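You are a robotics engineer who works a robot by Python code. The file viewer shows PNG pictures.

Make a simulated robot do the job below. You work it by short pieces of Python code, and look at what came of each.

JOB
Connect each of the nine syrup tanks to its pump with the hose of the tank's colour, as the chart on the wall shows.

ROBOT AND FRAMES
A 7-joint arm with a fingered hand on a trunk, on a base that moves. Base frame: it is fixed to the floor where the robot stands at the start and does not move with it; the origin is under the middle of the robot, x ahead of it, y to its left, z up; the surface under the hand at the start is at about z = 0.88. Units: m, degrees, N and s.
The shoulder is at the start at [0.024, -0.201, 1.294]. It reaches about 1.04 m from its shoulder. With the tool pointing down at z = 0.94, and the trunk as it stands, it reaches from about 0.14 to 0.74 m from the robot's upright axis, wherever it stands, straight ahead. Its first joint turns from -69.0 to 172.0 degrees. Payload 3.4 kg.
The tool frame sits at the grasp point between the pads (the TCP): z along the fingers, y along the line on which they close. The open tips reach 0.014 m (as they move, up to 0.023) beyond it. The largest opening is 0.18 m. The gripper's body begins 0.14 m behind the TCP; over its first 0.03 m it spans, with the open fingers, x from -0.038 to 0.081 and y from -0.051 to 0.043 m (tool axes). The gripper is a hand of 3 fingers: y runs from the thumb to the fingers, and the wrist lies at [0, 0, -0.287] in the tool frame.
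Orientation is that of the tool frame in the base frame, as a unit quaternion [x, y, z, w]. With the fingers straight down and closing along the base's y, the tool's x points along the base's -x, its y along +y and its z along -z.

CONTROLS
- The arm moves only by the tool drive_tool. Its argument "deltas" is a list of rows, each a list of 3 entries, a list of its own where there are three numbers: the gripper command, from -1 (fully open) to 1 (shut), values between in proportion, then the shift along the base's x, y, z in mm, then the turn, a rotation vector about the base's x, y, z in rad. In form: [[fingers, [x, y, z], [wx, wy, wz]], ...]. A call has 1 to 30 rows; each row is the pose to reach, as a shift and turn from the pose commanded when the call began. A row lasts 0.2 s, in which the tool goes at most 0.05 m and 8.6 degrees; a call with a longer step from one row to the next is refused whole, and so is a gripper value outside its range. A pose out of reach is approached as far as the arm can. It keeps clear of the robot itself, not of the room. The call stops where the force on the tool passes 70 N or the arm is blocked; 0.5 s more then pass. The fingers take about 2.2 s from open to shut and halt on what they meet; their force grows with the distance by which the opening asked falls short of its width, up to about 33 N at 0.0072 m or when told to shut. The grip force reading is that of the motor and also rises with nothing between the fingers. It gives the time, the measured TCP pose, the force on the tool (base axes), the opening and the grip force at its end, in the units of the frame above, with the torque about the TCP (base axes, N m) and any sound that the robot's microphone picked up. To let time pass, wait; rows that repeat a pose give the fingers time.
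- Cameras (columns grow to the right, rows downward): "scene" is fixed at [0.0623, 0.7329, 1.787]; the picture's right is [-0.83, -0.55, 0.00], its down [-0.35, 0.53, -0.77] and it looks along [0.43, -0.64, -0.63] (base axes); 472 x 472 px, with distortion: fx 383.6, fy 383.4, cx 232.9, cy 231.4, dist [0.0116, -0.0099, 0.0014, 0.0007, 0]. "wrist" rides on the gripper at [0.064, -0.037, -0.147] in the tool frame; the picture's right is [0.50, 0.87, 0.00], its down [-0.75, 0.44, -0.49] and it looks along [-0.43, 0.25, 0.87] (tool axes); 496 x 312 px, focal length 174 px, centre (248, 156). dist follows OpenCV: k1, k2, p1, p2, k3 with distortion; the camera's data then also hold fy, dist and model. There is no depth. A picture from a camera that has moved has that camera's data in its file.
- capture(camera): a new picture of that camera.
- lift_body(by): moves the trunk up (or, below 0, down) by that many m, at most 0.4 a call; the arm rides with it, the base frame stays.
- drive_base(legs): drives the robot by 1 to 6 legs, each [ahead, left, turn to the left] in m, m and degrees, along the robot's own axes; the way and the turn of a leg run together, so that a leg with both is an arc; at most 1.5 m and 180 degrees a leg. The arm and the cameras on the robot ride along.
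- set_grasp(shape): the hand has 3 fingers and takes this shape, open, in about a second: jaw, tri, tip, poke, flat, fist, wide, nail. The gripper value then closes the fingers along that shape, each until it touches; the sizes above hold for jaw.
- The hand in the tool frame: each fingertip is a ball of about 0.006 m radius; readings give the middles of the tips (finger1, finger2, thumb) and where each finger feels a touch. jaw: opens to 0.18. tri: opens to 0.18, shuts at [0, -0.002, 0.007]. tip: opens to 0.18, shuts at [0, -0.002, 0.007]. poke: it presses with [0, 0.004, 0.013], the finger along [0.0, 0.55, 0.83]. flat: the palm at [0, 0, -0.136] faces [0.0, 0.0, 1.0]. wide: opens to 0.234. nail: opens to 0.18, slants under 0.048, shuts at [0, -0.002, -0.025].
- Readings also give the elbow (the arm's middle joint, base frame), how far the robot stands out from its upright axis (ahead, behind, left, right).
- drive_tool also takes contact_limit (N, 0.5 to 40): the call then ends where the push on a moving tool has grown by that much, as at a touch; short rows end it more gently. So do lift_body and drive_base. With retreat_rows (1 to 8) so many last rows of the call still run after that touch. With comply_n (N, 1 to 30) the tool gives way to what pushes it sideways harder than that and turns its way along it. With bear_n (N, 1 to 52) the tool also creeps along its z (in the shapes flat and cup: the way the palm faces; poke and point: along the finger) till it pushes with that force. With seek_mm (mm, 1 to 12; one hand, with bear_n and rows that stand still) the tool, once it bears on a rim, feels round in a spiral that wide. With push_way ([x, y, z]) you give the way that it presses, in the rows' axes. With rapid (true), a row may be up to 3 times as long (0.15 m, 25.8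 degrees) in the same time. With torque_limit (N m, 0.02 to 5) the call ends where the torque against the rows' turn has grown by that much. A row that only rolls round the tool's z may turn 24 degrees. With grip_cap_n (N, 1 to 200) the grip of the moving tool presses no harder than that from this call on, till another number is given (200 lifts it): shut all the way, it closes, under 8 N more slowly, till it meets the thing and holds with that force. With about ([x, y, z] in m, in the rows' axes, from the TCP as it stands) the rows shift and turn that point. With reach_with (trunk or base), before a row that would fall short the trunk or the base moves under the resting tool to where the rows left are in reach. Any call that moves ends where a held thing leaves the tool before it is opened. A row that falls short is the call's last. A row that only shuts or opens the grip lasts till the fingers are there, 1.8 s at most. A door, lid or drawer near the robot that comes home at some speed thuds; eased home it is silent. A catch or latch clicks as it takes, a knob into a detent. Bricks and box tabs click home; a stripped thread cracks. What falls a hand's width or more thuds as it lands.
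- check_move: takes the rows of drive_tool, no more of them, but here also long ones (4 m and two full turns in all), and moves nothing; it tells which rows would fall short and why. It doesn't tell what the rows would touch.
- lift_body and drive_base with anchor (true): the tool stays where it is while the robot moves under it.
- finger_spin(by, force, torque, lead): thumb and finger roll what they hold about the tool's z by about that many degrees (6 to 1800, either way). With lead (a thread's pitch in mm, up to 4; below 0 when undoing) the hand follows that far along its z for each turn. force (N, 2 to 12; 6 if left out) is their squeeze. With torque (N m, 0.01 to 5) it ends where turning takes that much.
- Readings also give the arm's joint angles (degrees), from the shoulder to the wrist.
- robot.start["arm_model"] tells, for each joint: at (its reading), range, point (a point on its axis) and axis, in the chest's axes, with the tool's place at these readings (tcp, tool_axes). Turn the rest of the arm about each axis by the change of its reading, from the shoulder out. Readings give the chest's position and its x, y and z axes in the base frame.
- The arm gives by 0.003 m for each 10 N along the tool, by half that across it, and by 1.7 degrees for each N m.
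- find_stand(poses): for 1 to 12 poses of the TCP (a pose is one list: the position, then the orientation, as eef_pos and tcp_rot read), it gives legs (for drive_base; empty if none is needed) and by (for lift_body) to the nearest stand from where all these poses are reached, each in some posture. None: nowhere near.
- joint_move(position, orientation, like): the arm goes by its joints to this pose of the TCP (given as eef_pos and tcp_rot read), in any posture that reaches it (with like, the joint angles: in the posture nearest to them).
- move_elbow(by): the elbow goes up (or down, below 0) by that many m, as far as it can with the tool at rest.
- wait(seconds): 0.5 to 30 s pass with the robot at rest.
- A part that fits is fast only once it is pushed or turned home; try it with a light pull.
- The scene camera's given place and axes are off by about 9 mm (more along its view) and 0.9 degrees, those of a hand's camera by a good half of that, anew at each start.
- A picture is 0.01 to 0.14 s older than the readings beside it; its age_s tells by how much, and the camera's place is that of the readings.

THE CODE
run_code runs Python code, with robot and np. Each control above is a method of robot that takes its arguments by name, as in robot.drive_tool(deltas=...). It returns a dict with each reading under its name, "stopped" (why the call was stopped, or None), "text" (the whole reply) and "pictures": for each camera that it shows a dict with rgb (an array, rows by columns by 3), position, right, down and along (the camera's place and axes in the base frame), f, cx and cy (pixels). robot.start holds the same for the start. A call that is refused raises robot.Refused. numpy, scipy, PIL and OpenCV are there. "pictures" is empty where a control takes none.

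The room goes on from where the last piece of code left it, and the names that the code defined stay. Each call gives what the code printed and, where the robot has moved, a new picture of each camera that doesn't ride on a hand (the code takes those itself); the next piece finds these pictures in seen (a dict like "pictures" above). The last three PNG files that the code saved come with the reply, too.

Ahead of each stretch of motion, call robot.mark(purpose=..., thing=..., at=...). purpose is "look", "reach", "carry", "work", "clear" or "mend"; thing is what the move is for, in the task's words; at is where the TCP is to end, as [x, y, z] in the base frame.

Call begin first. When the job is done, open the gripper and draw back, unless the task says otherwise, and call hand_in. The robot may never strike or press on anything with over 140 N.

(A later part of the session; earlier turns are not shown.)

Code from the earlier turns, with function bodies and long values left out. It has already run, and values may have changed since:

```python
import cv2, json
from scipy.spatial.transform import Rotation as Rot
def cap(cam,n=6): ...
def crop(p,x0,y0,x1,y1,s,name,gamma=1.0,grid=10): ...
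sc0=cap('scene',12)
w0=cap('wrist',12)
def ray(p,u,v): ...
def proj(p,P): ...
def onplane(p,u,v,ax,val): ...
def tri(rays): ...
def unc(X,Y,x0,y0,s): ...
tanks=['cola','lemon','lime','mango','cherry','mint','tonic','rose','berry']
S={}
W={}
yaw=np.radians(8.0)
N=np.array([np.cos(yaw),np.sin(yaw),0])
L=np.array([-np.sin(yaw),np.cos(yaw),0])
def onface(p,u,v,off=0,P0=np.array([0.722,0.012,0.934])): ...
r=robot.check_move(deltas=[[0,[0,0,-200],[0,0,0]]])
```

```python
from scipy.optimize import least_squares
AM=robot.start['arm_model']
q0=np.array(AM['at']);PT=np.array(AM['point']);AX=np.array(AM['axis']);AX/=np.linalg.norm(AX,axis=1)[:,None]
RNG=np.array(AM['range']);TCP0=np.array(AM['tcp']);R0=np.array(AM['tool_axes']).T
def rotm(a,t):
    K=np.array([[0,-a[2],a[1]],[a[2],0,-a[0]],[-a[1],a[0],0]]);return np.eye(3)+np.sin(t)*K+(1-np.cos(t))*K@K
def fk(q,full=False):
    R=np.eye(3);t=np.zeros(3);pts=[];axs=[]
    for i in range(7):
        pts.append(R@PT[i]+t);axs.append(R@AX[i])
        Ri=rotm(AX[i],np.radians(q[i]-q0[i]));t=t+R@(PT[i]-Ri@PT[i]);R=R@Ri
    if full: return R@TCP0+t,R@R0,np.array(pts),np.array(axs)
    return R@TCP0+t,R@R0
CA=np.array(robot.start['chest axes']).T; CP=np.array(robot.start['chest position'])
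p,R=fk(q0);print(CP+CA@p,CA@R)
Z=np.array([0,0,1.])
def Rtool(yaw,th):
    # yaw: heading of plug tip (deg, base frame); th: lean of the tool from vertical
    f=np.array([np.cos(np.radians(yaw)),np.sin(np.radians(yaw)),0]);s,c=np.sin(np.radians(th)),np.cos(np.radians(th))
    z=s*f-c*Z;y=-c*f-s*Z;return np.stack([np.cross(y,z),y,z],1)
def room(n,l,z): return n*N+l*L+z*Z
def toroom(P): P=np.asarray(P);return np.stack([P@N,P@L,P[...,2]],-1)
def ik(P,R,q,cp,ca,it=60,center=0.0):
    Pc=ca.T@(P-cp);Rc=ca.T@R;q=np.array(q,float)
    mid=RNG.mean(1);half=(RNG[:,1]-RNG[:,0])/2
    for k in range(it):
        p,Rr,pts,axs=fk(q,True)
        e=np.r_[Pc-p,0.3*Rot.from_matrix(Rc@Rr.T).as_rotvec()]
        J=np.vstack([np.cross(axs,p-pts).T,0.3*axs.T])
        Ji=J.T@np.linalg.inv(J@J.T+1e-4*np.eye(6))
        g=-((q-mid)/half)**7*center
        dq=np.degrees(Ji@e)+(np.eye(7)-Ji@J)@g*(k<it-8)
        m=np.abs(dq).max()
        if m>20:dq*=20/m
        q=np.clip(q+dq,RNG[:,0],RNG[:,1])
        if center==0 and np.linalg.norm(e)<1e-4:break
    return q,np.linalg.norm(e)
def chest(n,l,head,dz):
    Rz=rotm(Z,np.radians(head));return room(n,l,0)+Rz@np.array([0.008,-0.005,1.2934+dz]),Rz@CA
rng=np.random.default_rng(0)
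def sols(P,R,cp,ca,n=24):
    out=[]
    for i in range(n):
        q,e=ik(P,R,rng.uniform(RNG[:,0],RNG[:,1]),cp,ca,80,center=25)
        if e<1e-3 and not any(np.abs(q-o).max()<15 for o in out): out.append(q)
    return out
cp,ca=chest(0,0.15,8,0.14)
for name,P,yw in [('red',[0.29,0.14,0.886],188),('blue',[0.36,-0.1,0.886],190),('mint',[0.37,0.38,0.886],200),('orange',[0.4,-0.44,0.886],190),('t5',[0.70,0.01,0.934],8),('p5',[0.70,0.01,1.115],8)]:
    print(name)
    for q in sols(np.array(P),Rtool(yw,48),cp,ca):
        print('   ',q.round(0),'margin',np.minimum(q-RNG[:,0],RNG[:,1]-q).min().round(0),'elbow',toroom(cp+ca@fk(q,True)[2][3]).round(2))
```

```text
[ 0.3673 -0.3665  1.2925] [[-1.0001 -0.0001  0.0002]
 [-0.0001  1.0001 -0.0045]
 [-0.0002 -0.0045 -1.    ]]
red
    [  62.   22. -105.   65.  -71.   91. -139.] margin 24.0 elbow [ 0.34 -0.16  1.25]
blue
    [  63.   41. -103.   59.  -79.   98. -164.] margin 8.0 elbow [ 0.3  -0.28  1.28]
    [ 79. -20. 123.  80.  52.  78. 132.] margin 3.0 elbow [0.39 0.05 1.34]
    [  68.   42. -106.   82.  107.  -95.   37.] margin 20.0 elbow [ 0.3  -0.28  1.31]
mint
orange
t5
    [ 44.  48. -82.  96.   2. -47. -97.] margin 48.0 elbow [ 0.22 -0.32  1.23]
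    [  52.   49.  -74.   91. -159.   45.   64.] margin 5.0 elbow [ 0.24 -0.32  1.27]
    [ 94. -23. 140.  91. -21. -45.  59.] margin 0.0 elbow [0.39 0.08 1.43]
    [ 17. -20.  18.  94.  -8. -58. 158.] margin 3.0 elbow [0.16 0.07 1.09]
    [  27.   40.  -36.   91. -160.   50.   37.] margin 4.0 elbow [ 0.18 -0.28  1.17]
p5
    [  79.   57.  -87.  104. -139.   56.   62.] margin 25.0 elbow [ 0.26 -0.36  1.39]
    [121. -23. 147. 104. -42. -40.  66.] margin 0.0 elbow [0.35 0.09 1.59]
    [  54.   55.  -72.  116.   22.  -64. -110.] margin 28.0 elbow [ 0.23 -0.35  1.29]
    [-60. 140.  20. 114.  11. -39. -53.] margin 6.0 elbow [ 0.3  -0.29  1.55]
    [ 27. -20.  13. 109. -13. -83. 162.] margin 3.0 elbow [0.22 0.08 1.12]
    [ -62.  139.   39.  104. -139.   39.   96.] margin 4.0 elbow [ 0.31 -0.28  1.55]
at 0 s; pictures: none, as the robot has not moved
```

```python
import time
def marg(q): return np.minimum(q-RNG[:,0],RNG[:,1]-q).min()
plugs={n:onplane(sc0,*S[n],2,0.886) for n in S if isinstance(n,str) and len(n)==2}
for n in plugs: print(n,toroom(plugs[n]).round(3))
PY=dict(o1=192,y1=228,y2=228,v1=172,b1=190,c1=185,p1=187,r1=190,g1=205,g2=170,m1=208,m2=208)
seedsB=[np.array([68,42,-106,82,107,-95,37.]),np.array([44,48,-82,96,2,-47,-97.])]
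seedsA=[np.array([62,22,-105,65,-71,91,-139.]),np.array([52,49,-74,91,-159,45,64.])]
t=time.time()
for (n,l,h,dz) in [(0.05,0.15,8,0.13),(0.05,0.15,38,0.13),(0.05,0.12,60,0.13),(0.05,0.25,38,0.13),(0.05,0.15,38,0.05)]:
  cp,ca=chest(n,l,h,dz)
  for nm,sd in(('A',seedsA),('B',seedsB)):
    s=''
    for k in PY:
        q,e=ik(plugs[k],Rtool(PY[k],45),sd[0],cp,ca,60,25); s+=' %s:%s'%(k,int(marg(q)) if e<1e-3 else 'x')
    for k in(1,5,9):
      for z in(0.934,1.115):
        q,e=ik(room(0.695,-0.0885+(5-k)*0.09,z),Rtool(8,45),sd[1],cp,ca,60,25); s+=' %s%d:%s'%('t' if z<1 else 'P',k,int(marg(q)) if e<1e-3 else 'x')
    print((n,l,h,dz),nm,s)
print(time.time()-t)
```

```text
o1 [ 0.338 -0.513  0.886]
o2 [ 0.333 -0.469  0.886]
y1 [ 0.453 -0.401  0.886]
y2 [ 0.426 -0.374  0.886]
v1 [ 0.393 -0.284  0.886]
v2 [ 0.391 -0.244  0.886]
b1 [ 0.347 -0.168  0.886]
b2 [ 0.344 -0.125  0.886]
c1 [ 0.394 -0.072  0.886]
c2 [ 0.395 -0.038  0.886]
p1 [ 0.317 -0.016  0.886]
p2 [0.315 0.021 0.886]
r1 [0.307 0.079 0.886]
r2 [0.305 0.122 0.886]
g1 [0.343 0.188 0.886]
g2 [0.337 0.236 0.886]
m1 [0.423 0.31  0.886]
m2 [0.41  0.35  0.886]
(0.05, 0.15, 8, 0.13) A  o1:x y1:x y2:x v1:x b1:12 c1:20 p1:25 r1:26 g1:20 g2:34 m1:x m2:x t1:20 P1:28 t5:7 P5:27 t9:59 P9:63
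(0.05, 0.15, 8, 0.13) B  o1:19 y1:18 y2:18 v1:20 b1:22 c1:23 p1:27 r1:29 g1:23 g2:35 m1:x m2:x t1:29 P1:27 t5:38 P5:19 t9:44 P9:16
(0.05, 0.15, 38, 0.13) A  o1:x y1:x y2:x v1:x b1:12 c1:23 p1:36 r1:38 g1:29 g2:47 m1:20 m2:20 t1:15 P1:30 t5:x P5:15 t9:47 P9:22
(0.05, 0.15, 38, 0.13) B  o1:42 y1:34 y2:34 v1:39 b1:32 c1:36 p1:23 r1:23 g1:31 g2:31 m1:24 m2:23 t1:28 P1:19 t5:27 P5:6 t9:47 P9:22
(0.05, 0.12, 60, 0.13) A  o1:x y1:x y2:x v1:x b1:x c1:10 p1:27 r1:37 g1:38 g2:44 m1:27 m2:27 t1:12 P1:21 t5:x P5:8 t9:5 P9:22
(0.05, 0.12, 60, 0.13) B  o1:7 y1:46 y2:38 v1:9 b1:28 c1:30 p1:17 r1:16 g1:29 g2:22 m1:30 m2:29 t1:24 P1:10 t5:24 P5:6 t9:38 P9:24
(0.05, 0.25, 38, 0.13) A  o1:x y1:x y2:x v1:x b1:x c1:10 p1:22 r1:35 g1:30 g2:47 m1:23 m2:23 t1:7 P1:22 t5:x P5:23 t9:40 P9:31
(0.05, 0.25, 38, 0.13) B  o1:x y1:41 y2:42 v1:34 b1:41 c1:37 p1:25 r1:21 g1:30 g2:26 m1:26 m2:26 t1:30 P1:10 t5:36 P5:16 t9:41 P9:23
(0.05, 0.15, 38, 0.05) A  o1:x y1:x y2:x v1:x b1:15 c1:27 p1:35 r1:34 g1:27 g2:43 m1:20 m2:19 t1:21 P1:28 t5:6 P5:15 t9:36 P9:13
(0.05, 0.15, 38, 0.05) B  o1:39 y1:28 y2:29 v1:33 b1:23 c1:27 p1:13 r1:14 g1:30 g2:22 m1:22 m2:22 t1:21 P1:15 t5:17 P5:1 t9:18 P9:17
11.513554334640503
at 0 s; pictures: none, as the robot has not moved
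```

```python
crop(sc0,260,300,472,472,5,'a.png',0.55)
crop(w0,200,0,420,120,6,'b.png',0.6)
crop(w0,225,110,305,200,12,'c.png',1.0)
print('leg foot',toroom(onplane(sc0,308,351,2,0)),toroom(onplane(sc0,303,349,2,0)))
for uv in[(285,62),(322,87),(309,42),(330,10),(292,71),(327,93)]: print(uv,onplane(w0,*uv,2,0.06))
for uv in[(306,420),(313,390),(280,452),(424,458),(415,433)]: print(uv,onplane(sc0,*uv,2,0.08))
```

```text
leg foot [ 0.3103 -0.5171  0.    ] [ 0.3379 -0.5174  0.    ]
(285, 62) [ 0.1985 -0.1723  0.06  ]
(322, 87) [0.194  0.1625 0.06  ]
(309, 42) [ 0.0237 -0.1033  0.06  ]
(330, 10) [-0.1702 -0.0985  0.06  ]
(292, 71) [ 0.2195 -0.0957  0.06  ]
(327, 93) [0.2075 0.2242 0.06  ]
(306, 420) [ 0.2263 -0.0942  0.08  ]
(313, 390) [ 0.2579 -0.2379  0.08  ]
(280, 452) [0.2601 0.0835 0.08  ]
(424, 458) [-0.238  -0.2206  0.08  ]
(415, 433) [-0.1836 -0.3016  0.08  ]
at 0 s; pictures: a.png, b.png, c.png
```

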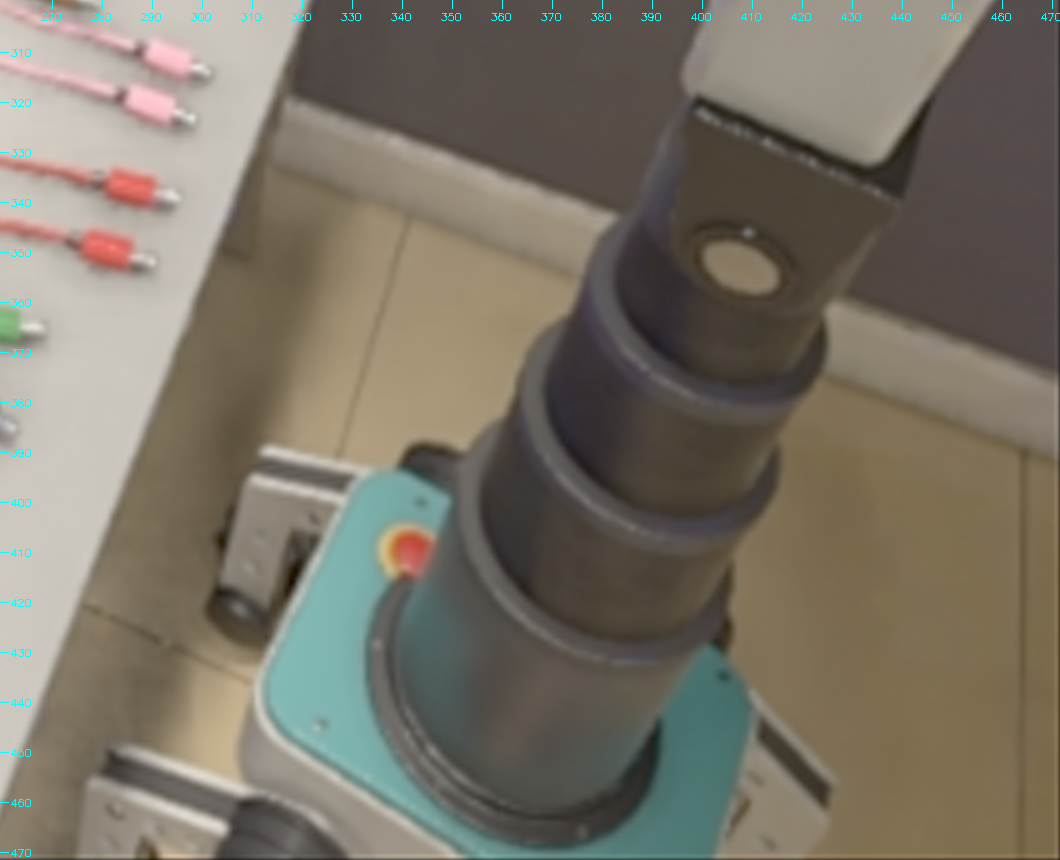

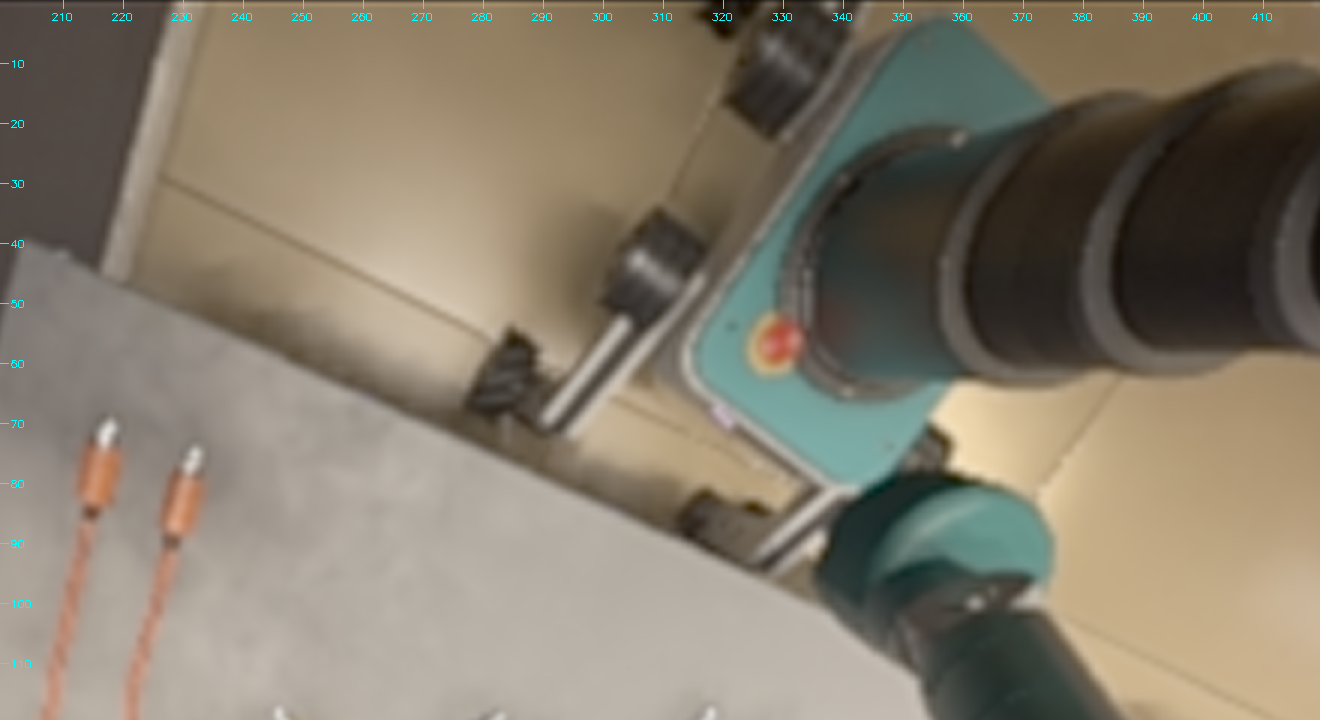

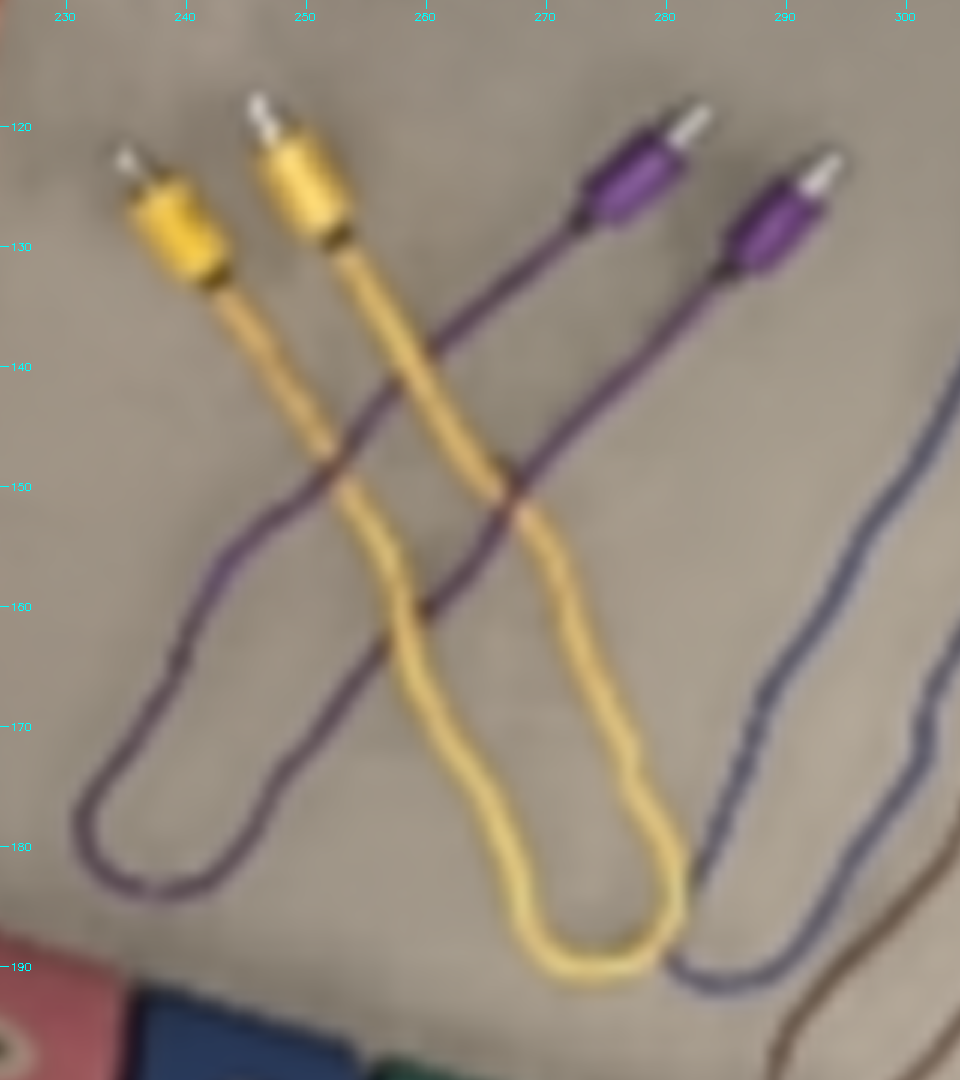

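```python
from scipy.spatial.transform import Slerp
def LK(k): return -0.0885+(5-k)*0.09
def simpath(q,poses,cp,ca):
    out=[]
    for P,R in poses:
        q,e=ik(P,R,q,cp,ca,14,10); out.append((q,e))
    return out
for st in [(0.02,0.10,33,0.13),(0.03,0.12,38,0.10)]:
  cp,ca=chest(*st);print(st)
  for k,(port,z) in [('g2',(3,.934)),('g1',(5,1.115)),('y2',(2,.934)),('m1',(6,.934)),('c1',(1,.934)),('o1',(2,1.115)),('b1',(9,1.115)),('v1',(9,.934))]:
    q,e=ik(plugs[k],Rtool(PY[k],45),seedsB[0],cp,ca,60,25)
    A=plugs[k]+0.08*Z;B=room(0.64,LK(port),z)
    for y1 in (8,368):
        poses=[(A+(B-A)*t,Rtool(PY[k]+(y1-PY[k])*t,45)) for t in np.linspace(0,1,25)]
        o=simpath(q,poses,cp,ca)
        print(k,port,z,y1,'pick',q.round(0),'%.3f'%e,'end',o[-1][0].round(0),'minmarg',int(min(marg(a) for a,b in o)),'maxerr %.3f'%max(b for a,b in o),'minq6',int(min(abs(a[5]) for a,b in o)))
```

```text
(0.02, 0.1, 33, 0.13)
g2 3 0.934 8 pick [ 50.  39. -81. 100. 102. -72.  93.] 0.000 end [  4. -23.  15. 111. -35. -57. 172.] minmarg 0 maxerr 0.134 minq6 30
g2 3 0.934 368 pick [ 50.  39. -81. 100. 102. -72.  93.] 0.000 end [  65.   52. -117.  117.    5.  -78.  -57.] minmarg 13 maxerr 0.000 minq6 74
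g1 5 1.115 8 pick [ 64.  28. -97.  90. 108. -87.  67.] 0.000 end [ 170.  147. -147.  144.    4. -115.  172.] minmarg 0 maxerr 0.336 minq6 18
g1 5 1.115 368 pick [ 64.  28. -97.  90. 108. -87.  67.] 0.000 end [  73.   92. -106.  142.   14.  -68.  -82.] minmarg 0 maxerr 0.000 minq6 68
y2 2 0.934 8 pick [ 47.  79. -92.  97.  80. -91.   8.] 0.000 end [  8. -23.  11. 102. -50. -56. 172.] minmarg 0 maxerr 0.231 minq6 11
y2 2 0.934 368 pick [ 47.  79. -92.  97.  80. -91.   8.] 0.000 end [  62.   40. -110.  110.   10.  -84.  -60.] minmarg 7 maxerr 0.000 minq6 84
m1 6 0.934 8 pick [ 66.  -1. -95.  40. 110. -99.  46.] 0.000 end [  9. -16.  48. 120.   3. -72. 151.] minmarg 0 maxerr 0.095 minq6 2
m1 6 0.934 368 pick [ 66.  -1. -95.  40. 110. -99.  46.] 0.000 end [  44.   88. -104.  116.  -17.  -47.  -55.] minmarg 11 maxerr 0.000 minq6 46
c1 1 0.934 8 pick [ 52.  65. -87. 100. 108. -84.  56.] 0.000 end [ 13. -23.   8.  90. -60. -59. 172.] minmarg 0 maxerr 0.306 minq6 20
c1 1 0.934 368 pick [ 52.  65. -87. 100. 108. -84.  56.] 0.000 end [  71.   26. -118.  101.   21.  -83.  -54.] minmarg 14 maxerr 0.000 minq6 83
o1 2 1.115 8 pick [ 27.  85. -82.  70. 107. -81.  -3.] 0.000 end [ 167.   82. -147.  144.  -57. -115.  168.] minmarg 0 maxerr 1.029 minq6 16
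o1 2 1.115 368 pick [ 27.  85. -82.  70. 107. -81.  -3.] 0.000 end [  91.   44. -117.  129.   32.  -91.  -59.] minmarg 0 maxerr 0.018 minq6 86
b1 9 1.115 8 pick [ 45.  76. -86. 107. 103. -83.  47.] 0.000 end [ 16. 125. -69. 112. 147.  10. 155.] minmarg 16 maxerr 0.000 minq6 3
b1 9 1.115 368 pick [ 45.  76. -86. 107. 103. -83.  47.] 0.000 end [  55.  122. -102.  104.  -11.   -0.  -67.] minmarg 3 maxerr 0.000 minq6 0
v1 9 0.934 8 pick [ 38.  81. -80.  86. 116. -83.  33.] 0.000 end [ 41. 102. -95.  97. 151.  15. 138.] minmarg 0 maxerr 0.044 minq6 1
v1 9 0.934 368 pick [ 38.  81. -80.  86. 116. -83.  33.] 0.000 end [ 35. 100. -98.  80. -99. -15.  31.] minmarg 12 maxerr 0.000 minq6 15
(0.03, 0.12, 38, 0.1)
g2 3 0.934 8 pick [ 50.  49. -80. 111. 103. -68.  97.] 0.000 end [  3. -23.  18. 119. -32. -63. 172.] minmarg 0 maxerr 0.104 minq6 22
g2 3 0.934 368 pick [ 50.  49. -80. 111. 103. -68.  97.] 0.000 end [  65.   63. -117.  126.    3.  -81.  -57.] minmarg 13 maxerr 0.000 minq6 71
g1 5 1.115 8 pick [ 64.  39. -95. 102. 108. -85.  72.] 0.000 end [ 170.  147. -147.  144.   10. -115.  172.] minmarg 0 maxerr 0.255 minq6 14
g1 5 1.115 368 pick [ 64.  39. -95. 102. 108. -85.  72.] 0.000 end [  71.  106. -103.  144.   16.  -65.  -85.] minmarg 0 maxerr 0.065 minq6 64
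y2 2 0.934 8 pick [ 35.  89. -84. 103.  82. -87.   8.] 0.000 end [-66. 133.  58. 144. 164. 111. 133.] minmarg 0 maxerr 0.591 minq6 9
y2 2 0.934 368 pick [ 35.  89. -84. 103.  82. -87.   8.] 0.000 end [  63.   50. -109.  120.   10.  -88.  -59.] minmarg 1 maxerr 0.000 minq6 87
m1 6 0.934 8 pick [ 70.  16. -96.  65. 115. -94.  58.] 0.000 end [-48. 121. -17. 126. 164.  55. 151.] minmarg 0 maxerr 0.061 minq6 4
m1 6 0.934 368 pick [ 70.  16. -96.  65. 115. -94.  58.] 0.000 end [  40.   99. -104.  120.  -22.  -45.  -48.] minmarg 10 maxerr 0.000 minq6 44
c1 1 0.934 8 pick [ 48.  76. -84. 108. 110. -82.  56.] 0.000 end [ 11. -23.   9. 100. -58. -62. 172.] minmarg 0 maxerr 0.272 minq6 11
c1 1 0.934 368 pick [ 48.  76. -84. 108. 110. -82.  56.] 0.000 end [  75.   34. -120.  112.   22.  -88.  -50.] minmarg 11 maxerr 0.000 minq6 87
o1 2 1.115 8 pick [ 21.  92. -86.  72. 116. -75.  -8.] 0.000 end [-66. 121.  94. 144. 164. 115. 104.] minmarg 0 maxerr 0.696 minq6 2
o1 2 1.115 368 pick [ 21.  92. -86.  72. 116. -75.  -8.] 0.000 end [  94.   54. -117.  138.   33.  -95.  -59.] minmarg 0 maxerr 0.059 minq6 79
b1 9 1.115 8 pick [ 40.  86. -83. 114. 106. -79.  46.] 0.000 end [ 33. 131. -83. 112. 142.   3. 155.] minmarg 11 maxerr 0.000 minq6 2
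b1 9 1.115 368 pick [ 40.  86. -83. 114. 106. -79.  46.] 0.000 end [  65.  132. -105.   98.  -38.   12.  -44.] minmarg 2 maxerr 0.000 minq6 1
v1 9 0.934 8 pick [ 36.  91. -83.  90. 122. -79.  29.] 0.000 end [  54.  111. -109.  100.  141.   13.  146.] minmarg 5 maxerr 0.000 minq6 3
v1 9 0.934 368 pick [ 36.  91. -83.  90. 122. -79.  29.] 0.000 end [ 20. 106. -95.  81. -95. -26.  37.] minmarg 15 maxerr 0.000 minq6 26
at 0 s; pictures: none, as the robot has not moved
```

```python
t=time.time()
for st in [(0.0,0.10,15,0.13),(0.0,0.10,25,0.13),(0.0,0.10,25,0.05),(0.0,0.15,25,0.05),(0.0,0.20,25,0.05),(0.0,0.15,25,-0.02),(0.0,0.15,33,0.05),(0.03,0.2,15,0.08),(-0.03,0.15,33,0.08)]:
    cp,ca=chest(*st)
    s=''
    for k in PY:
        q,e=ik(plugs[k],Rtool(PY[k],45),seedsB[0],cp,ca,50,25); s+=' %s:%s'%(k,int(marg(q)) if e<1e-3 else 'x')
    s+='\n      '
    for k in(1,3,5,7,9):
      for z in(0.934,1.115):
        q,e=ik(room(0.66,LK(k),z),Rtool(8,45),seedsB[1],cp,ca,50,25); s+=' %s%d:%s(%d)'%('t' if z<1 else 'P',k,int(marg(q)) if e<1e-3 else 'x',q[5])
    print(st,s)
print(time.time()-t)
```

```text
(0.0, 0.1, 15, 0.13)  o1:19 y1:18 y2:18 v1:20 b1:23 c1:23 p1:28 r1:29 g1:21 g2:34 m1:x m2:x
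       t1:29(-77) P1:25(-89) t3:41(-73) P3:24(-86) t5:36(-57) P5:17(-71) t7:42(-33) P7:22(-47) t9:63(-6) P9:35(-25)
(0.0, 0.1, 25, 0.13)  o1:24 y1:20 y2:20 v1:24 b1:26 c1:26 p1:31 r1:31 g1:24 g2:38 m1:x m2:x
       t1:32(-82) P1:23(-91) t3:38(-75) P3:18(-88) t5:31(-57) P5:12(-70) t7:41(-30) P7:19(-37) t9:14(-5) P9:37(-4)
(0.0, 0.1, 25, 0.05)  o1:17 y1:13 y2:13 v1:19 b1:21 c1:23 p1:28 r1:30 g1:23 g2:37 m1:7 m2:x
       t1:25(-89) P1:25(-89) t3:28(-83) P3:14(-90) t5:21(-63) P5:7(-76) t7:30(-33) P7:14(-42) t9:38(0) P9:26(-2)
(0.0, 0.15, 25, 0.05)  o1:17 y1:14 y2:13 v1:17 b1:20 c1:22 p1:27 r1:29 g1:24 g2:37 m1:13 m2:11
       t1:25(-89) P1:24(-90) t3:24(-78) P3:11(-88) t5:22(-55) P5:8(-68) t7:35(-24) P7:19(-30) t9:26(0) P9:26(6)
(0.0, 0.2, 25, 0.05)  o1:18 y1:16 y2:15 v1:15 b1:18 c1:20 p1:25 r1:27 g1:24 g2:35 m1:16 m2:15
       t1:27(-87) P1:21(-90) t3:22(-73) P3:8(-85) t5:24(-47) P5:9(-58) t7:43(-15) P7:24(-19) t9:38(5) P9:28(15)
(0.0, 0.15, 25, -0.02)  o1:9 y1:7 y2:5 v1:10 b1:13 c1:17 p1:22 r1:23 g1:22 g2:33 m1:12 m2:11
       t1:23(-91) P1:25(-88) t3:18(-84) P3:9(-89) t5:15(-59) P5:6(-75) t7:27(-26) P7:17(-37) t9:41(3) P9:17(13)
(0.0, 0.15, 33, 0.05)  o1:25 y1:17 y2:17 v1:22 b1:24 c1:24 p1:24 r1:24 g1:26 g2:33 m1:17 m2:16
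       t1:24(-90) P1:21(-92) t3:20(-79) P3:6(-90) t5:19(-52) P5:4(-59) t7:38(-21) P7:19(-19) t9:15(10) P9:23(10)
(0.03, 0.2, 15, 0.08)  o1:17 y1:17 y2:16 v1:16 b1:19 c1:21 p1:25 r1:28 g1:24 g2:35 m1:14 m2:13
       t1:29(-85) P1:23(-89) t3:27(-73) P3:11(-85) t5:27(-49) P5:10(-62) t7:41(-21) P7:23(-35) t9:60(8) P9:1(-25)
(-0.03, 0.15, 33, 0.08)  o1:23 y1:20 y2:19 v1:21 b1:24 c1:24 p1:30 r1:31 g1:25 g2:38 m1:14 m2:12
       t1:29(-85) P1:23(-91) t3:28(-73) P3:12(-85) t5:27(-49) P5:10(-58) t7:45(-19) P7:24(-20) t9:1(18) P9:29(9)
6.401189088821411
at 0 s; pictures: none, as the robot has not moved
```

```python
ST=(-0.02,0.15,30,0.10)
cp,ca=chest(*ST)
Rg=Rtool(185,45)
Pg=plugs['g1']+np.array([0,0,0.16])-0.05*Rg[:,2]
for sd in (seedsB[0],np.array([10,110,-40,100,70,-90,60.])):
  qg,e=ik(Pg,Rg,sd,cp,ca,60,10);print(qg.round(0),e)
  for t in np.linspace(0,1,11):
    q=q0+(qg-q0)*t;p,R,pts,_=fk(q,True)
    print(round(t,1),'tcp',toroom(cp+ca@p).round(2),'wrist',toroom(cp+ca@pts[5]).round(2),'elbow',toroom(cp+ca@pts[3]).round(2),q.round(0))
```

```text
[ 84.  46. -90. 104. 129. -92.  82.] 2.068096048930145e-16
0.0 tcp [ 0.46 -0.05  1.39] wrist [ 0.46 -0.05  1.68] elbow [ 0.23 -0.31  1.6 ] [  1. 121.  20. 102. -55. 100. 110.]
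0.1 tcp [0.47 0.04 1.42] wrist [ 0.47 -0.12  1.66] elbow [ 0.22 -0.35  1.56] [  9. 114.   9. 102. -37.  80. 108.]
0.2 tcp [0.52 0.08 1.51] wrist [ 0.5  -0.17  1.63] elbow [ 0.22 -0.37  1.51] [ 17. 106.  -2. 102. -18.  61. 105.]
0.3 tcp [0.61 0.07 1.58] wrist [ 0.52 -0.21  1.58] elbow [ 0.23 -0.38  1.45] [ 26.  99. -13. 103.  -0.  42. 102.]
0.4 tcp [0.71 0.01 1.59] wrist [ 0.56 -0.22  1.52] elbow [ 0.25 -0.37  1.41] [ 34.  91. -24. 103.  18.  23.  99.]
0.5 tcp [ 0.81 -0.01  1.51] wrist [ 0.59 -0.2   1.46] elbow [ 0.28 -0.36  1.37] [ 42.  84. -35. 103.  37.   4.  96.]
0.6 tcp [0.85 0.03 1.36] wrist [ 0.62 -0.15  1.4 ] elbow [ 0.31 -0.33  1.34] [ 50.  76. -46. 103.  55. -16.  93.]
0.7 tcp [0.8  0.12 1.21] wrist [ 0.64 -0.07  1.35] elbow [ 0.35 -0.29  1.32] [ 59.  69. -57. 103.  73. -35.  91.]
0.8 tcp [0.68 0.2  1.1 ] wrist [0.64 0.02 1.32] elbow [ 0.38 -0.25  1.32] [ 67.  61. -68. 104.  92. -54.  88.]
0.9 tcp [0.52 0.23 1.06] wrist [0.62 0.1  1.3 ] elbow [ 0.41 -0.2   1.33] [ 75.  54. -79. 104. 110. -73.  85.]
1.0 tcp [0.38 0.19 1.08] wrist [0.58 0.18 1.28] elbow [ 0.44 -0.16  1.36] [ 84.  46. -90. 104. 129. -92.  82.]
[-66. 146.  48. 101. 151. -75.  62.] 0.011654030500298665
0.0 tcp [ 0.46 -0.05  1.39] wrist [ 0.46 -0.05  1.68] elbow [ 0.23 -0.31  1.6 ] [  1. 121.  20. 102. -55. 100. 110.]
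0.1 tcp [0.45 0.09 1.42] wrist [ 0.47 -0.02  1.68] elbow [ 0.25 -0.29  1.61] [ -6. 124.  22. 102. -35.  82. 106.]
0.2 tcp [0.46 0.2  1.48] wrist [0.5  0.   1.68] elbow [ 0.27 -0.27  1.62] [-13. 126.  25. 102. -14.  65. 101.]
0.3 tcp [0.51 0.28 1.55] wrist [0.53 0.02 1.67] elbow [ 0.29 -0.25  1.62] [-19. 129.  28. 101.   7.  47.  96.]
0.4 tcp [0.6  0.32 1.59] wrist [0.56 0.04 1.65] elbow [ 0.32 -0.23  1.62] [-26. 131.  31. 101.  27.  30.  91.]
0.5 tcp [0.7  0.32 1.56] wrist [0.59 0.07 1.61] elbow [ 0.34 -0.21  1.61] [-33. 134.  34. 101.  48.  12.  86.]
0.6 tcp [0.77 0.3  1.46] wrist [0.61 0.09 1.56] elbow [ 0.37 -0.18  1.6 ] [-39. 136.  37. 101.  69.  -5.  81.]
0.7 tcp [0.78 0.27 1.31] wrist [0.63 0.11 1.5 ] elbow [ 0.39 -0.16  1.58] [-46. 139.  40. 101.  89. -23.  76.]
0.8 tcp [0.69 0.24 1.17] wrist [0.63 0.13 1.43] elbow [ 0.41 -0.13  1.56] [-53. 141.  43. 101. 110. -40.  72.]
0.9 tcp [0.55 0.21 1.09] wrist [0.61 0.15 1.36] elbow [ 0.43 -0.11  1.53] [-59. 143.  46. 101. 131. -57.  67.]
1.0 tcp [0.38 0.19 1.09] wrist [0.58 0.18 1.29] elbow [ 0.44 -0.09  1.5 ] [-66. 146.  48. 101. 151. -75.  62.]
at 0 s; pictures: none, as the robot has not moved
```

```python
def clear_rack(Pr):
    n,l,z=Pr
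    d=np.linalg.norm([max(0.69-n,0),max(l-0.335,0),max(z-1.228,0)])
    return min(d,0.92-n,z-0.88)
def segcheck(qa,qb,cp,ca):
    A=fk(qa)[0];B=fk(qb)[0];dev=0;cl=9;ln=0;prev=A;low=0
    for t in np.linspace(0,1,13):
        p,R,pts,_=fk(qa+(qb-qa)*t,True)
        u=np.clip((p-A)@(B-A)/((B-A)@(B-A)),0,1);dev=max(dev,np.linalg.norm(p-A-u*(B-A)))
        cl=min(cl,clear_rack(toroom(cp+ca@p))-0.1,clear_rack(toroom(cp+ca@pts[5]))-0.06);ln+=np.linalg.norm(p-prev);prev=p
        low=max(low,min(A[2],B[2])-p[2])
    return dev,cl,ln,low
Pg=plugs['g1']+np.array([0,0,0.20])-0.05*Rg[:,2]
qg,e=ik(Pg,Rg,seedsB[0],cp,ca,60,10);print(qg.round(0))
best=[]
for i in range(1500):
    qm=q0+(qg-q0)*rng.uniform(0.2,0.8)+rng.normal(size=7)*[15,15,15,15,35,25,0]
    if marg(qm)<10 or abs(qm[5])<15: continue
    a=segcheck(q0,qm,cp,ca);b=segcheck(qm,qg,cp,ca)
    if max(a[0],b[0])<0.18 and min(a[1],b[1])>0.05: best.append((a[2]+b[2],qm,a,b))
best.sort(key=lambda x:x[0])
for b in best[:6]: print(round(b[0],2),b[1].round(0),np.round(b[2],2),np.round(b[3],2),toroom(cp+ca@fk(b[1])[0]).round(2))
```

```text
[ 88.  47. -89. 105. 132. -94.  84.]
1.37 [ 55.  40. -38. 117.  45. -20.  93.] [0.17 0.15 0.7  0.  ] [0.18 0.05 0.67 0.01] [0.63 0.38 1.54]
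at 0 s; pictures: none, as the robot has not moved
```

```python
cur=None
def show(r,keys=('stopped','eef_pos','ft_force','moment','gripper_width','grip_force','joint angles')):
    global cur
    cur=r
    print({k:r.get(k) for k in keys},'room',toroom(np.array(r['eef_pos'])).round(4),'elbow',toroom(np.array(r['elbow'])).round(2))
    for k in r:
        if 'sound' in k.lower() or 'heard' in k.lower() or 'touch' in k.lower(): print('   ',k,r[k])
robot.mark(purpose='reach',thing='green lime hose plug',at=[float(x) for x in plugs['g1']])
r=robot.lift_body(by=0.10);show(r)
d=room(-0.02,0.15,0)[:2]-np.array([-0.0015,-0.0021]);a=np.radians(30)
v=rotm(Z,-a/2)[:2,:2]@d/(np.sin(a/2)/(a/2))
r=robot.drive_base(legs=[[float(v[0]),float(v[1]),30]]);show(r);print(r['text'])
```

```text
{'stopped': None, 'eef_pos': [0.3682, -0.3734, 1.3894], 'ft_force': [0.0, -0.9, 0.0], 'moment': [-0.02, 0.02, 0.01], 'gripper_width': 0.1797, 'grip_force': 0.0, 'joint angles': [5.7, 134.7, 2.3, 102.7, -44.9, 88.3, 100.5]} room [ 0.3126 -0.421   1.3894] elbow [-0.04 -0.48  1.67]
{'stopped': None, 'eef_pos': [0.4699, 0.0041, 1.3899], 'ft_force': [0.5, -0.2, 0.3], 'moment': [-0.03, -0.02, 0.02], 'gripper_width': 0.1797, 'grip_force': 0.0, 'joint angles': [5.9, 134.2, 1.9, 102.4, -45.2, 88.5, 100.2]} room [ 0.4659 -0.0613  1.3899] elbow [ 0.19 -0.28  1.66]
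time: 4.0
eef_pos: [0.4699, 0.0041, 1.3899]
tcp_rot: [-0.26, 0.966, 0.002, -0.001]
ft_force: [0.5, -0.2, 0.3]
moment: [-0.03, -0.02, 0.02]
gripper_width: 0.1797
grip_force: 0.0
shape: jaw
fingertips: [[0.0833, 0.0483, 0.0066], [-0.083, 0.0483, 0.0067], [-0.0002, -0.0958, 0.0071]]
joint angles: [5.9, 134.2, 1.9, 102.4, -45.2, 88.5, 100.2]
elbow: [0.2243, -0.2523, 1.664]
trunk travel left (down, up): [-0.5, 0.042]
robot x, y, heading: [-0.0381, 0.1467, 30.1]
stands out: [0.461, 0.285, 0.269, 0.564]
chest position: [-0.0336, 0.1417, 1.3935]
chest axes: [[0.8649, 0.502, -0.0023], [-0.5019, 0.8649, 0.0057], [0.0048, -0.0038, 1.0]]
at 4 s; pictures: scene
```

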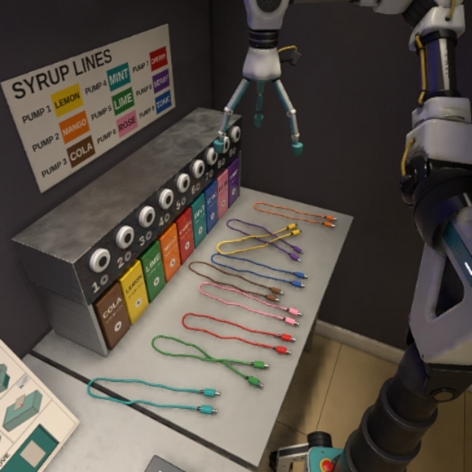

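```python
def state(r):
    return dict(P=np.array(r['eef_pos']),R=Rot.from_quat(r['tcp_rot']).as_matrix(),q=np.array(r['joint angles']),cp=np.array(r['chest position']),ca=np.array(r['chest axes']).T)
w1=cap('wrist',8); s1=state(cur); cp,ca=s1['cp'],s1['ca']
print(robot.capture(camera='wrist').keys())
crop(w1,110,20,400,312,4.5,'a.png',0.8)
qs=s1['q']
Pg=plugs['g1']+np.array([0,0,0.18])-0.05*Rg[:,2]
qg,e=ik(Pg,Rg,seedsB[0],cp,ca,60,10);print(qg.round(0))
def score(qm):
    a=segcheck(qs,qm,cp,ca);b=segcheck(qm,qg,cp,ca)
    return a[2]+b[2]+20*max(0,max(a[0],b[0])-0.165)+20*max(0,0.07-min(a[1],b[1]))+0.05*max(0,15-marg(qm))+0.05*max(0,18-abs(qm[5])),a,b
qm=np.array([55,40,-38,117,45,-20,93.]);sb=score(qm)
for i in range(1200):
    q=qm+rng.normal(size=7)*5*rng.uniform();q[6]=92;s=score(q)
    if s[0]<sb[0]:qm,sb=q,s
print(qm.round(0),sb,toroom(cp+ca@fk(qm)[0]),toroom(cp+ca@fk(qm,True)[2][3]))
```

```text
dict_keys(['stopped', 'text', 'taken', 'pictures'])
[ 85.  46. -90. 104. 130. -93.  83.]
[ 37.  48. -47. 129.  36. -19.  92.] (np.float64(1.055885098838167), (np.float64(0.12271773852165166), np.float64(0.07136858535614024), np.float64(0.5614583741429928), 0), (np.float64(0.153887542683681), np.float64(0.07189950926526076), np.float64(0.49442672469517424), np.float64(0.049599191918987706))) [0.5229 0.3982 1.3215] [ 0.3486 -0.2065  1.1867]
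at 4 s; pictures: a.png
```

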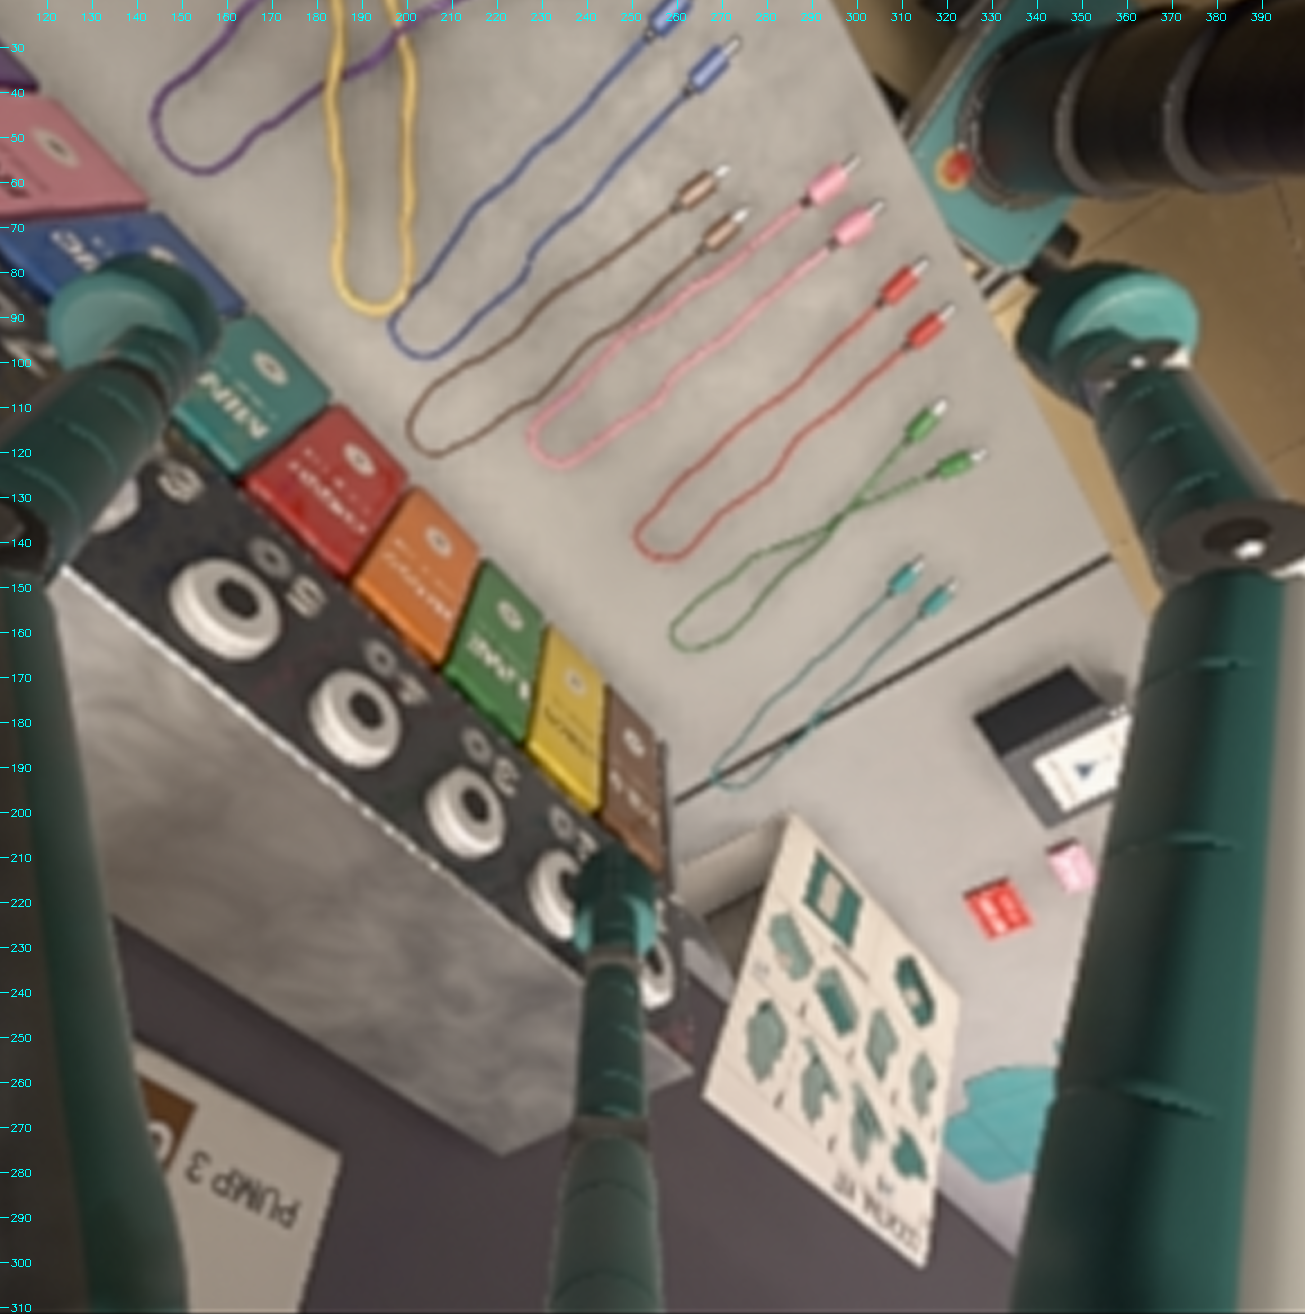

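```python
def lst(a): return [float(x) for x in a]
def jmove(P,R,q): return robot.joint_move(position=lst(P),orientation=lst(Rot.from_matrix(R).as_quat()),like=lst(q))
p,R=fk(qm)
r=jmove(cp+ca@p,ca@R,qm);show(r)
if r['stopped'] is None and np.abs(np.array(r['joint angles'])-qm).max()<20:
    r=jmove(Pg,Rg,qg);show(r);print(r['text'])
w2=cap('wrist',8); s2=state(cur)
crop(w2,0,0,496,312,3,'a.png',0.8,grid=20)
```

```text
{'stopped': None, 'eef_pos': [0.4619, 0.4672, 1.3222], 'ft_force': [0.3, 0.8, 0.2], 'moment': [0.01, -0.01, 0.01], 'gripper_width': 0.1797, 'grip_force': 0.2, 'joint angles': [101.7, 56.7, -107.4, 129.3, 147.3, 19.8, 10.3]} room [0.5224 0.3984 1.3222] elbow [ 0.41 -0.22  1.43]
at 10 s; pictures: scene, a.png
```

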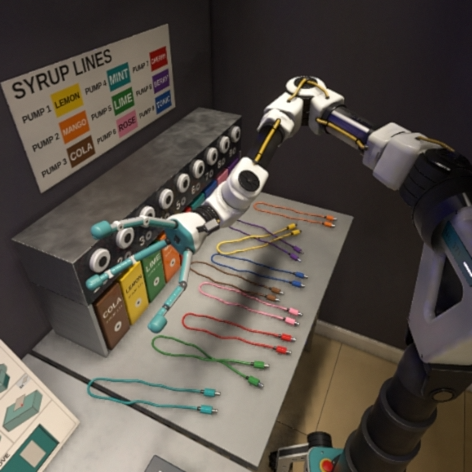

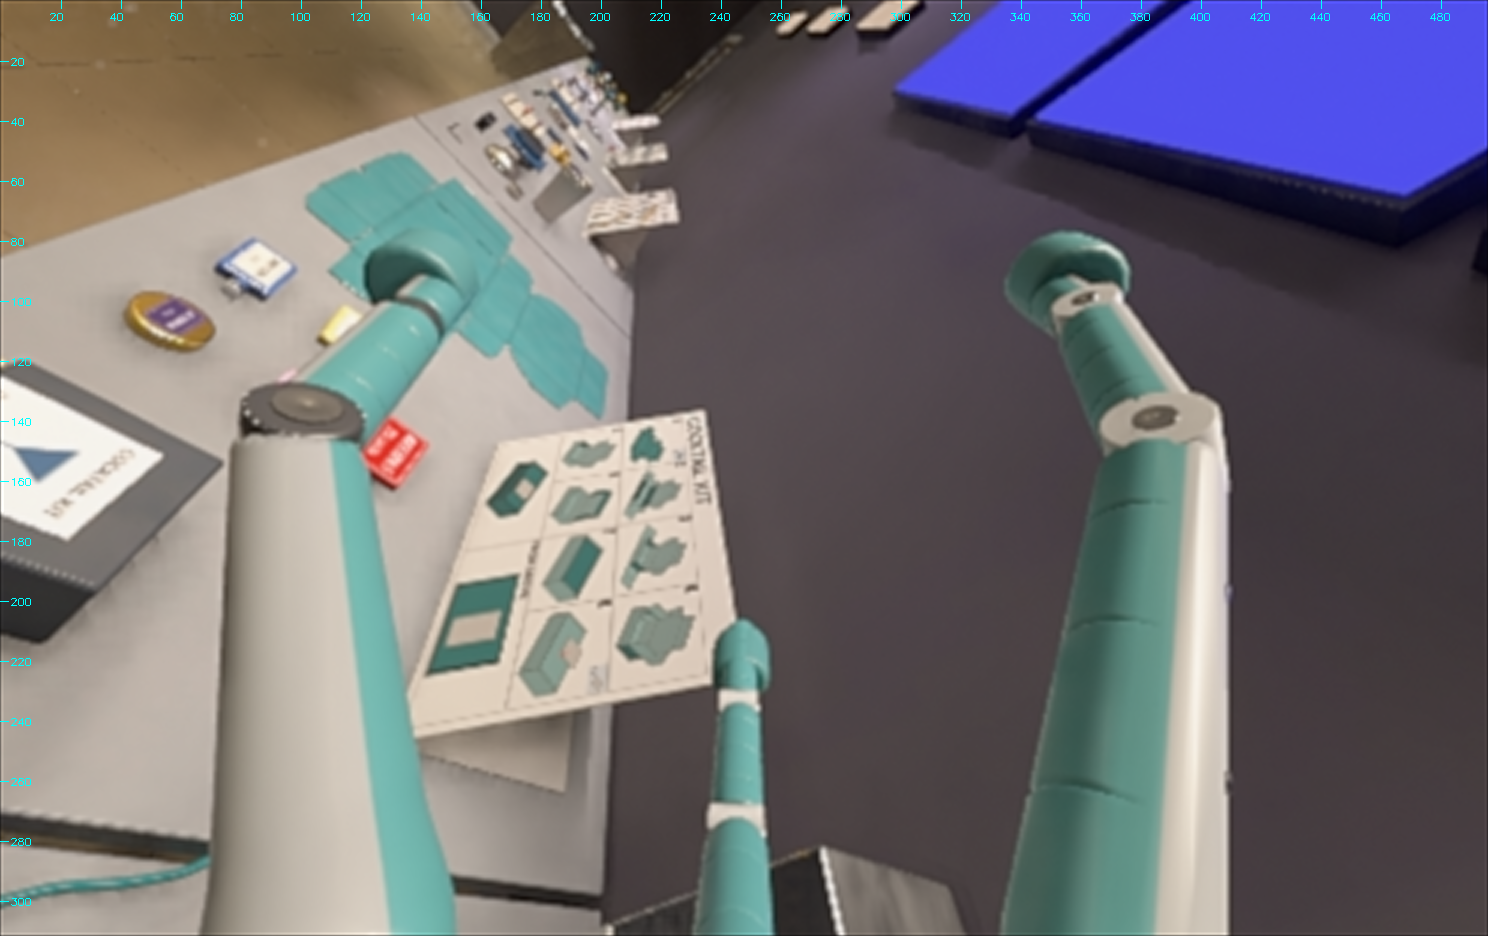

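```python
s=state(cur);cp,ca=s['cp'],s['ca']
qg,e=ik(Pg,Rg,seedsB[0],cp,ca,60,10)
c=segcheck(s['q'],qg,cp,ca);print(c,qg)
if c[1]>0.04:
    r=jmove(Pg,Rg,qg);show(r);print(r['text'])
    w2=cap('wrist',8); s2=state(cur)
    crop(w2,0,0,496,312,3,'a.png',0.8,grid=20)
```

```text
(np.float64(0.09998987274069294), np.float64(0.07313785492454164), np.float64(0.41246890777969913), 0) [ 85.0163  46.6985 -89.8225 104.0712 130.3919 -93.3722  82.8651]
{'stopped': None, 'eef_pos': [0.3467, 0.238, 1.1011], 'ft_force': [0.0, 0.1, -0.5], 'moment': [-0.02, -0.01, -0.02], 'gripper_width': 0.1797, 'grip_force': 0.0, 'joint angles': [83.4, 46.3, -87.8, 104.7, 129.6, -93.7, 84.6]} room [0.3764 0.1874 1.1011] elbow [ 0.44 -0.16  1.36]
time: 12.8
eef_pos: [0.3467, 0.238, 1.1011]
tcp_rot: [0.623, 0.681, -0.283, -0.259]
ft_force: [0.0, 0.1, -0.5]
moment: [-0.02, -0.01, -0.02]
gripper_width: 0.1797
grip_force: 0.0
shape: jaw
fingertips: [[0.0833, 0.0483, 0.0066], [-0.083, 0.0483, 0.0067], [-0.0002, -0.0958, 0.0071]]
joint angles: [83.4, 46.3, -87.8, 104.7, 129.6, -93.7, 84.6]
elbow: [0.4532, -0.0952, 1.3629]
trunk travel left (down, up): [-0.5, 0.042]
robot x, y, heading: [-0.0387, 0.1468, 30.2]
stands out: [0.627, 0.284, 0.269, 0.535]
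chest position: [-0.0319, 0.1437, 1.3969]
chest axes: [[0.8651, 0.5016, -0.0042], [-0.5016, 0.8651, 0.0042], [0.0057, -0.0015, 1.0]]
at 13 s; pictures: scene, a.png
```

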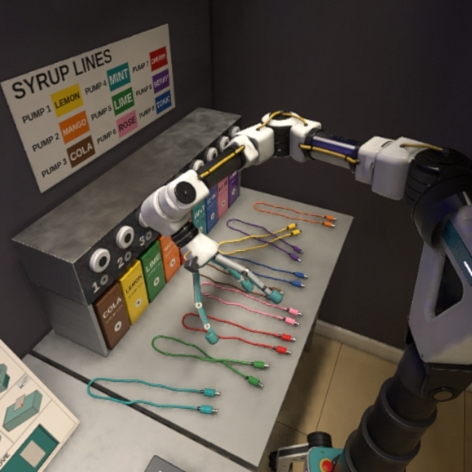

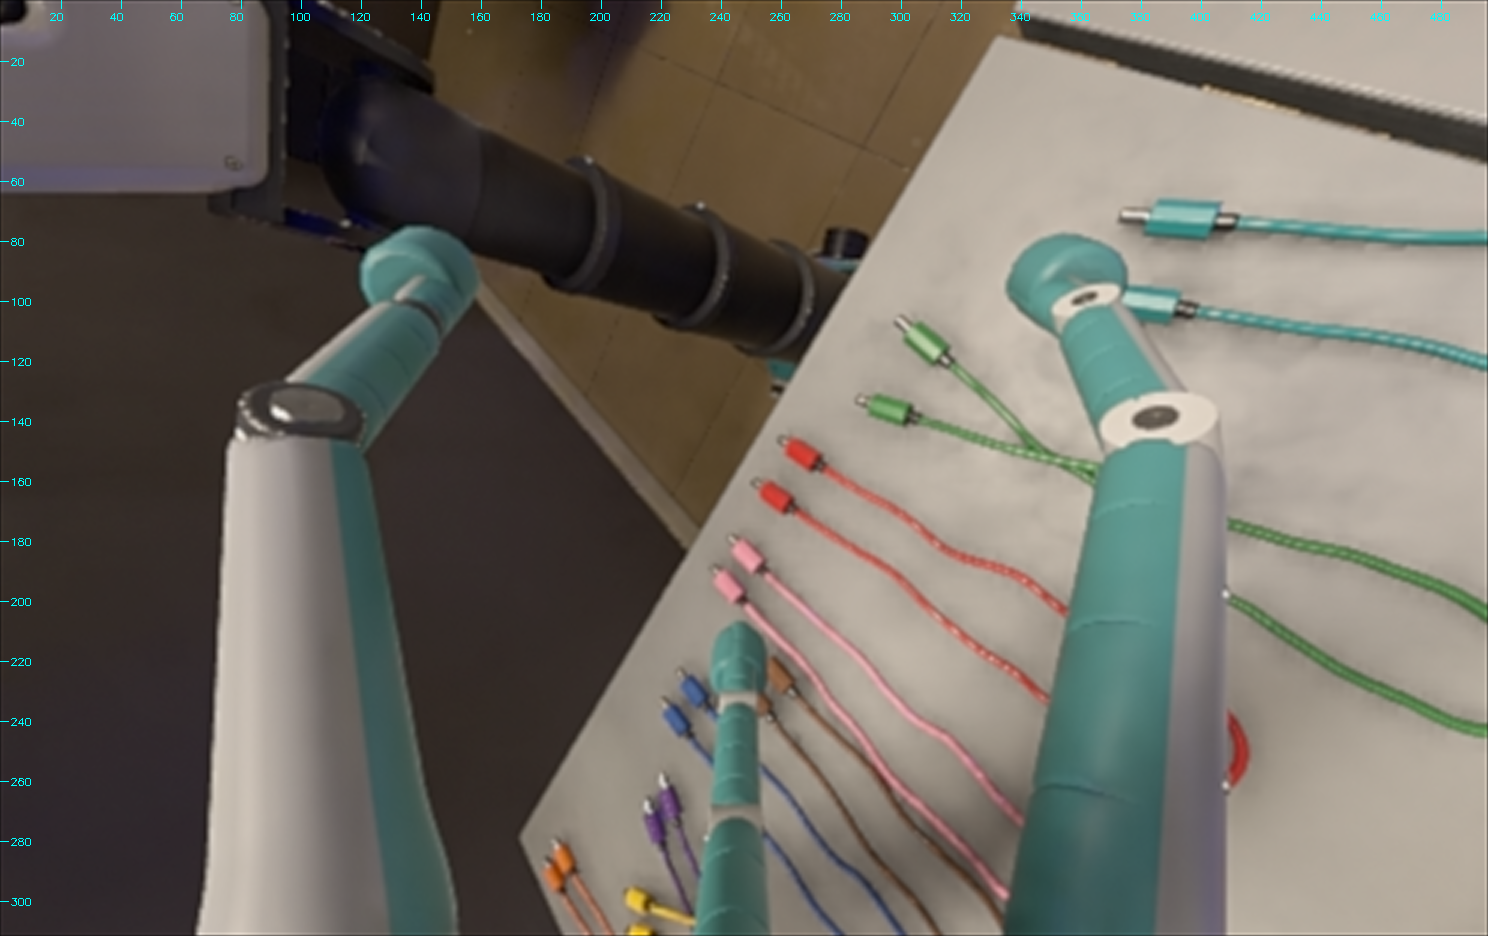

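```python
crop(w2,275,55,425,175,9,'a.png',0.9)
crop(w2,170,135,300,312,7,'b.png',0.9)
crop(w1,240,20,340,170,9,'c.png',0.9)
```

```text
at 13 s; pictures: a.png, b.png, c.png
```

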